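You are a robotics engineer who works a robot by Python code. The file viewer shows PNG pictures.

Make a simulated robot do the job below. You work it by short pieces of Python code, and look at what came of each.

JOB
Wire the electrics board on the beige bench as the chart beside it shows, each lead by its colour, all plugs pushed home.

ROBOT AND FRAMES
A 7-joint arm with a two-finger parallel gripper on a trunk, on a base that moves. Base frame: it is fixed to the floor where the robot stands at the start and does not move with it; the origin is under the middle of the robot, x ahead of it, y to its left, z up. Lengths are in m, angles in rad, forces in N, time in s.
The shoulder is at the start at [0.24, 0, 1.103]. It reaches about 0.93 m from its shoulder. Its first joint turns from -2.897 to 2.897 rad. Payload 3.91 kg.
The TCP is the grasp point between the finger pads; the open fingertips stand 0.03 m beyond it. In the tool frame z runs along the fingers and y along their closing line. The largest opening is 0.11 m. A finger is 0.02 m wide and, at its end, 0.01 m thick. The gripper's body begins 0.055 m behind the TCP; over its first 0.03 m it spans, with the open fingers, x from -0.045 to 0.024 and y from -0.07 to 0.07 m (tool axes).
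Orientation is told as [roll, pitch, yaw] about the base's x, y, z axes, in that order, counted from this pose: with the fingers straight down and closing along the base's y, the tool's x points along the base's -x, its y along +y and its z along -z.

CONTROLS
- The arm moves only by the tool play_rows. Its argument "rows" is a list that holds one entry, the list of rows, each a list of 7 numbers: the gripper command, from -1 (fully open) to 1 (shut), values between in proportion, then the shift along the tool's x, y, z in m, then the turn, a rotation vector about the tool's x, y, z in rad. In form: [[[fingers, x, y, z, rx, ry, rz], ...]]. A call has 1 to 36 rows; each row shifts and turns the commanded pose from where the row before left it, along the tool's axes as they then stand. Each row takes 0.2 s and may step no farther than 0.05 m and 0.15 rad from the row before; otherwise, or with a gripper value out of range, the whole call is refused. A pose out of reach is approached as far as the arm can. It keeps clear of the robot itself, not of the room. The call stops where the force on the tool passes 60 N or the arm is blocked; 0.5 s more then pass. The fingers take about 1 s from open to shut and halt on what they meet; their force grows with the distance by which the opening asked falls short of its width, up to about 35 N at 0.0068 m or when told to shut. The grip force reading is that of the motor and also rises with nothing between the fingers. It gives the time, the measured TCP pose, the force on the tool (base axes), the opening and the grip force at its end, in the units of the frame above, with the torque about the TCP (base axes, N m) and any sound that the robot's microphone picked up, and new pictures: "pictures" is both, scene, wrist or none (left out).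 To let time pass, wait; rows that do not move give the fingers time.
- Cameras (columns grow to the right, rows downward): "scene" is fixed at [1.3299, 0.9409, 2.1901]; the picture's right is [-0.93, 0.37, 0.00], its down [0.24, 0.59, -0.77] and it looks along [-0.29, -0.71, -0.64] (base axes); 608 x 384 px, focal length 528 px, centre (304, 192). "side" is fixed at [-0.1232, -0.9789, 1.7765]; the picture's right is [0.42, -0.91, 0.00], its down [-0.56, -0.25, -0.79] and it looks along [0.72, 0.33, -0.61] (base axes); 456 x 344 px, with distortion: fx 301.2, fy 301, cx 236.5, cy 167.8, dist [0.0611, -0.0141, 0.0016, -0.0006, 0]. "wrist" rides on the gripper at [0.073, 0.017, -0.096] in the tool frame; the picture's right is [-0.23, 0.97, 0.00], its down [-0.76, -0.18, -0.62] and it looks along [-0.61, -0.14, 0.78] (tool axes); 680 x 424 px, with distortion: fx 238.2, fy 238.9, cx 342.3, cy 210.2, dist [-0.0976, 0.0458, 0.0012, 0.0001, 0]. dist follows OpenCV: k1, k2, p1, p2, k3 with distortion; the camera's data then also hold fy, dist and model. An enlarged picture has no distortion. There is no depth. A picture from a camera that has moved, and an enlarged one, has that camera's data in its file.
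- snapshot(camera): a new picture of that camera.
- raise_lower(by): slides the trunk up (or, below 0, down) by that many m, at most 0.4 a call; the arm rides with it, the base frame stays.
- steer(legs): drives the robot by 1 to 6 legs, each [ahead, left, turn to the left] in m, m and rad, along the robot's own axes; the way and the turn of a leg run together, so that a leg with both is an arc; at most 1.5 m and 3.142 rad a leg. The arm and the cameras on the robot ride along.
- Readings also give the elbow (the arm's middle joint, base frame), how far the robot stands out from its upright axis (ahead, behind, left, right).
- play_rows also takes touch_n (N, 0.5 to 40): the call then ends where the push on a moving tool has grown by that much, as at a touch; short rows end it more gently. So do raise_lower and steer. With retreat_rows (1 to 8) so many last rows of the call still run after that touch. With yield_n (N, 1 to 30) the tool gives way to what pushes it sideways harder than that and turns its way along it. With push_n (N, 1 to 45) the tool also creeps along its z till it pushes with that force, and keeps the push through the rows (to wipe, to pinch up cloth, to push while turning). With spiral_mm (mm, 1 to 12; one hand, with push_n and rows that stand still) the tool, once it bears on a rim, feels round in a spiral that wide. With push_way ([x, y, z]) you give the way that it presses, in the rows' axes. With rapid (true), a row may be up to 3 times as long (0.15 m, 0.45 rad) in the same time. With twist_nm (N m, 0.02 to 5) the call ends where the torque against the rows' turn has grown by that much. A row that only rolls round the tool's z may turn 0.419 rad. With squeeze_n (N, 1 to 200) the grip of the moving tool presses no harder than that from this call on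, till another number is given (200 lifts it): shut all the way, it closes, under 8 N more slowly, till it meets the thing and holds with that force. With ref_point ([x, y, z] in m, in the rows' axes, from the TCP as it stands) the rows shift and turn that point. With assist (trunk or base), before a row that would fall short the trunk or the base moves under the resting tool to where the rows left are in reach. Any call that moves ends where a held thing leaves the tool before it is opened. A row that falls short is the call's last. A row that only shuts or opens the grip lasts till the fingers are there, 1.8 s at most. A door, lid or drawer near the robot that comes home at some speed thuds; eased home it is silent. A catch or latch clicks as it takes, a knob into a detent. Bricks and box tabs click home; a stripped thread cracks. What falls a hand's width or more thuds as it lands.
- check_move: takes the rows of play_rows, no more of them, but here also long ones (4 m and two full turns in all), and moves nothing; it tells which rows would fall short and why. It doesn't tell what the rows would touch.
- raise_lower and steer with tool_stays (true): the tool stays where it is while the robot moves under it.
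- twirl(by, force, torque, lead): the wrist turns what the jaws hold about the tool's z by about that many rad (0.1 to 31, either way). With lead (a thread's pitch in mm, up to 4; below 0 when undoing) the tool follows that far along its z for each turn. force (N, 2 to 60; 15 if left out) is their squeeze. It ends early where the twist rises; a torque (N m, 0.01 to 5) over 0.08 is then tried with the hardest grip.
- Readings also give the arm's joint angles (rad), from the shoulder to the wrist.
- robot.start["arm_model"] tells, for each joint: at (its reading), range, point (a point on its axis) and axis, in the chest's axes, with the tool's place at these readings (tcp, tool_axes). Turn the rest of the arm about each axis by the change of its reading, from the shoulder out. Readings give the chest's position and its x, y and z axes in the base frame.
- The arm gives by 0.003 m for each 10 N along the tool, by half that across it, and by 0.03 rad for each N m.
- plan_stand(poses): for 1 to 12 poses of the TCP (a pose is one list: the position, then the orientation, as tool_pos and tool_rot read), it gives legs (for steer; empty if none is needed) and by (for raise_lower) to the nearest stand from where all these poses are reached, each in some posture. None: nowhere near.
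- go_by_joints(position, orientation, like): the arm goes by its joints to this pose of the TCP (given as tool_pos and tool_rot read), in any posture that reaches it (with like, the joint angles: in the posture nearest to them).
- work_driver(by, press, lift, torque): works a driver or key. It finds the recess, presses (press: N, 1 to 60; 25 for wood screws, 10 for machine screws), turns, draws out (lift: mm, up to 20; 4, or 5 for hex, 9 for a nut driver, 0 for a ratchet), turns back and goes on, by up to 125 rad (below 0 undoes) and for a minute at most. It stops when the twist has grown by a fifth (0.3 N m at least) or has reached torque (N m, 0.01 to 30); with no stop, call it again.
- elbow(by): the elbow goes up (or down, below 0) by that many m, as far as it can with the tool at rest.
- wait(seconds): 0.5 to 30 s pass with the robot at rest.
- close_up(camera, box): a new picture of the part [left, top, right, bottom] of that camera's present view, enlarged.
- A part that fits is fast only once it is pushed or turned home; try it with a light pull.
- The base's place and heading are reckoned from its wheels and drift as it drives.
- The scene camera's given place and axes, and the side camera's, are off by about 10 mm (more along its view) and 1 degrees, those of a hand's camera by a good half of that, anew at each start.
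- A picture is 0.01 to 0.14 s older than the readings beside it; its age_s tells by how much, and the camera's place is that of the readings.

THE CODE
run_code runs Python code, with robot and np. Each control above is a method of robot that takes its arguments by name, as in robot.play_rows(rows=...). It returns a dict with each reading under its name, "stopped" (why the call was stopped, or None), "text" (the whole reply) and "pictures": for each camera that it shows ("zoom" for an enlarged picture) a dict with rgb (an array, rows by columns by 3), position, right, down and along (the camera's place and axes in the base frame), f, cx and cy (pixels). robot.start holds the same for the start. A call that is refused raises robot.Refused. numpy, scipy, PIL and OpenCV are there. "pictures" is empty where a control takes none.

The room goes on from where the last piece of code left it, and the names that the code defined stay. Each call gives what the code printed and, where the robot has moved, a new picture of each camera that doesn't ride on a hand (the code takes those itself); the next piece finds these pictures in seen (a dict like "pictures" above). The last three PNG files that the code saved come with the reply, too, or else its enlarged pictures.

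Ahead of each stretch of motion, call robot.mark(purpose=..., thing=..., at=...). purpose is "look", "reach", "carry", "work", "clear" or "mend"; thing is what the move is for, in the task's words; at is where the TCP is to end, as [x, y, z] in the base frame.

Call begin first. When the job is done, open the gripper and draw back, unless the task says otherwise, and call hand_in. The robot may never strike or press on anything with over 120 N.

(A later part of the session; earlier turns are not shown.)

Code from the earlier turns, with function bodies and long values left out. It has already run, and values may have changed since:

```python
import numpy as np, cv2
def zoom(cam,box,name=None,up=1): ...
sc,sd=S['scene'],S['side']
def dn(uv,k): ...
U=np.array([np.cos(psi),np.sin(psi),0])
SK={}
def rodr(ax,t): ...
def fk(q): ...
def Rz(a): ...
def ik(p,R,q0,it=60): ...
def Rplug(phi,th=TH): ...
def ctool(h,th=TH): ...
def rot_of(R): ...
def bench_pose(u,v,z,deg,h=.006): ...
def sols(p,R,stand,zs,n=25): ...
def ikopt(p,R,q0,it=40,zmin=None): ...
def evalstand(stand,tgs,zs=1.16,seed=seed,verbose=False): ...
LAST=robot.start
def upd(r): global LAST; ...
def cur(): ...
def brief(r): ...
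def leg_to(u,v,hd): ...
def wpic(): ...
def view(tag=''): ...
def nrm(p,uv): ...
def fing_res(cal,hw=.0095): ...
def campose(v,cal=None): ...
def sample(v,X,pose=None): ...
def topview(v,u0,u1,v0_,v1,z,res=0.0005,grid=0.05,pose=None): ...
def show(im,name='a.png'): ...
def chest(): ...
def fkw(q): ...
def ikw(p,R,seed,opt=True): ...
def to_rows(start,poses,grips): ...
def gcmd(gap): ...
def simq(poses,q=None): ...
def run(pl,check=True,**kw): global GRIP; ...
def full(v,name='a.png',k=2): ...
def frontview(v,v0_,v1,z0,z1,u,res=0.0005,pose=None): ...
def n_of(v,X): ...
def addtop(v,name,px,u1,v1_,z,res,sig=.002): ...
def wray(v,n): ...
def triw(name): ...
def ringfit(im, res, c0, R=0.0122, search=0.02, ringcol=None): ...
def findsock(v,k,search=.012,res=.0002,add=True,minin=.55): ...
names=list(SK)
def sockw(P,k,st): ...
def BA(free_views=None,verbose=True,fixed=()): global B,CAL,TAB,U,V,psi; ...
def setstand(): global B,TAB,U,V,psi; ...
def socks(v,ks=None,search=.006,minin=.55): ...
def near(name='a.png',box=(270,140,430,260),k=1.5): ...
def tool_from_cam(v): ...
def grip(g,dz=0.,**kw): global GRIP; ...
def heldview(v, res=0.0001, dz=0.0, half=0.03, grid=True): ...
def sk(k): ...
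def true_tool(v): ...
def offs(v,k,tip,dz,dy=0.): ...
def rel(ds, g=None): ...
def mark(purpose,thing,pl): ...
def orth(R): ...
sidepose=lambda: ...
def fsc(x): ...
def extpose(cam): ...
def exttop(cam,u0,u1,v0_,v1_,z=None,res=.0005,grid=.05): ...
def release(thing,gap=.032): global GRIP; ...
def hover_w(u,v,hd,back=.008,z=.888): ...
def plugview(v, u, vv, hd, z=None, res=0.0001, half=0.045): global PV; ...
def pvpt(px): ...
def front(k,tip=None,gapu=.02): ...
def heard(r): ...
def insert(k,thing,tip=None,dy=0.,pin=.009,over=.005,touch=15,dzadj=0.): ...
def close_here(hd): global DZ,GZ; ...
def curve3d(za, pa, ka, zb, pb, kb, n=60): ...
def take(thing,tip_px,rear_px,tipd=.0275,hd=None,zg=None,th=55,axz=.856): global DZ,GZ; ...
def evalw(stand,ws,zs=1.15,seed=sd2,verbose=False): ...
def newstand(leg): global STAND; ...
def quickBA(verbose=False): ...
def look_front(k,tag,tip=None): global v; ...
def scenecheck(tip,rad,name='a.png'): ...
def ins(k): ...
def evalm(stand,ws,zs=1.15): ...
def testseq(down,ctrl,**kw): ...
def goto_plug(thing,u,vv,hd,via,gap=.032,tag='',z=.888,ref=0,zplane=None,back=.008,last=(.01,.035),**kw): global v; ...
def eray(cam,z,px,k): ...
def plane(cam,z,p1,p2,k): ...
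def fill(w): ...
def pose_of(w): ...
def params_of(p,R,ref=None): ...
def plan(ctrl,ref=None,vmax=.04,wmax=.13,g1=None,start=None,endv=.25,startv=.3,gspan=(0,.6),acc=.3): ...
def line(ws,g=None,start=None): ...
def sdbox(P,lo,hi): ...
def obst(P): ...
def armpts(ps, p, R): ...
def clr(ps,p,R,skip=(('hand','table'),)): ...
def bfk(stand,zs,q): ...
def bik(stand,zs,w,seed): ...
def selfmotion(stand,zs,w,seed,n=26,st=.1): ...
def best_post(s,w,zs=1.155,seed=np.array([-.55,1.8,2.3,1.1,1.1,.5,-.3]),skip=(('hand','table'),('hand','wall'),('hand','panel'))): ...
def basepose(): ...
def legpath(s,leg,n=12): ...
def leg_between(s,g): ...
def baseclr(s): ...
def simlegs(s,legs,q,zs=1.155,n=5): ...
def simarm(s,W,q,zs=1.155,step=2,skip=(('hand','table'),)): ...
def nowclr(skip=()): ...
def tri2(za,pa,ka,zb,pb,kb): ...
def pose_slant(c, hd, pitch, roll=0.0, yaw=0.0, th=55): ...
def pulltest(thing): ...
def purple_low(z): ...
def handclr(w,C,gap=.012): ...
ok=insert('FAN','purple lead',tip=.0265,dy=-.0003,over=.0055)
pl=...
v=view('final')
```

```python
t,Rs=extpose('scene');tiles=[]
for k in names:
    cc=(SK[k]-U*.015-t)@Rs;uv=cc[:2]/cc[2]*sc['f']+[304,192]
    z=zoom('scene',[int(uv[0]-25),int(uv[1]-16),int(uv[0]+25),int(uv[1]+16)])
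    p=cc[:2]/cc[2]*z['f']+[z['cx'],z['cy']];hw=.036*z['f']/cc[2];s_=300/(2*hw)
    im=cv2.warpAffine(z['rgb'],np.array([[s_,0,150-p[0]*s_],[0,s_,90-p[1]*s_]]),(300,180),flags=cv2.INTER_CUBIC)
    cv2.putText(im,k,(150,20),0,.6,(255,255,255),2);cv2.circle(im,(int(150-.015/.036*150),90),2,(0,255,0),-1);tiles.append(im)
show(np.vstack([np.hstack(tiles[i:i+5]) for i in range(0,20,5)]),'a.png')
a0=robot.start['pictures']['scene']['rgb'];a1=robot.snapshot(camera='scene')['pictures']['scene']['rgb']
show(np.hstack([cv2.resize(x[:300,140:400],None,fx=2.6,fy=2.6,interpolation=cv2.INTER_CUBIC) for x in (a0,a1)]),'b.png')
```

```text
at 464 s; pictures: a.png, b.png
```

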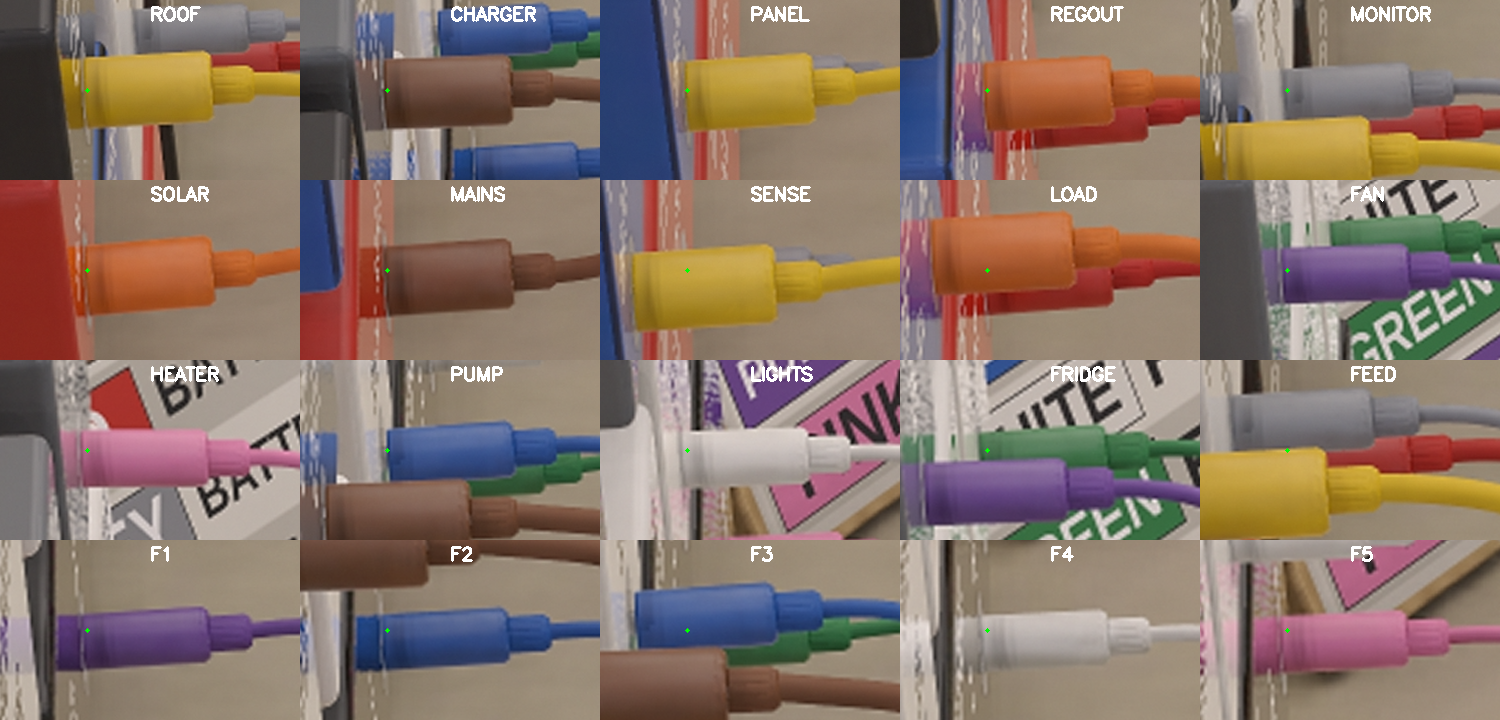

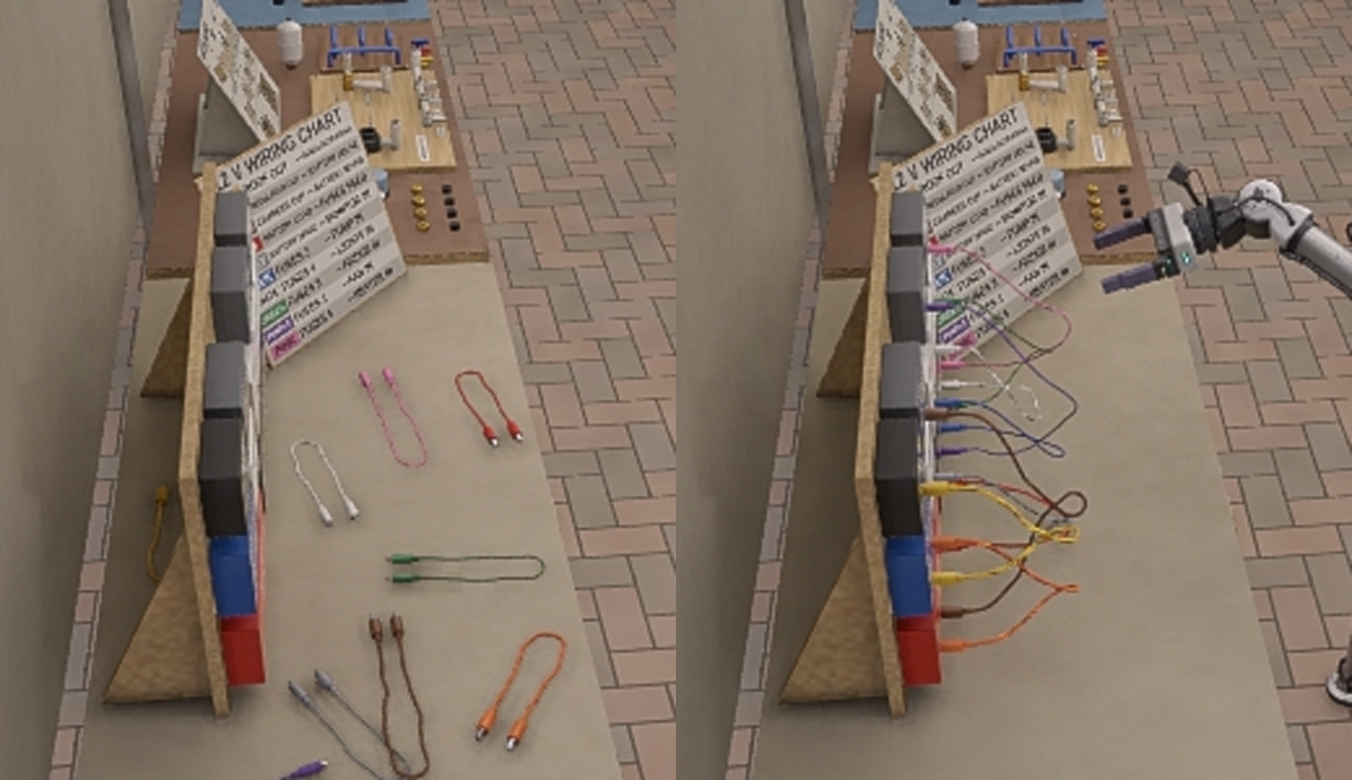

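Request:
hand_in()

```text
Handed in.
```

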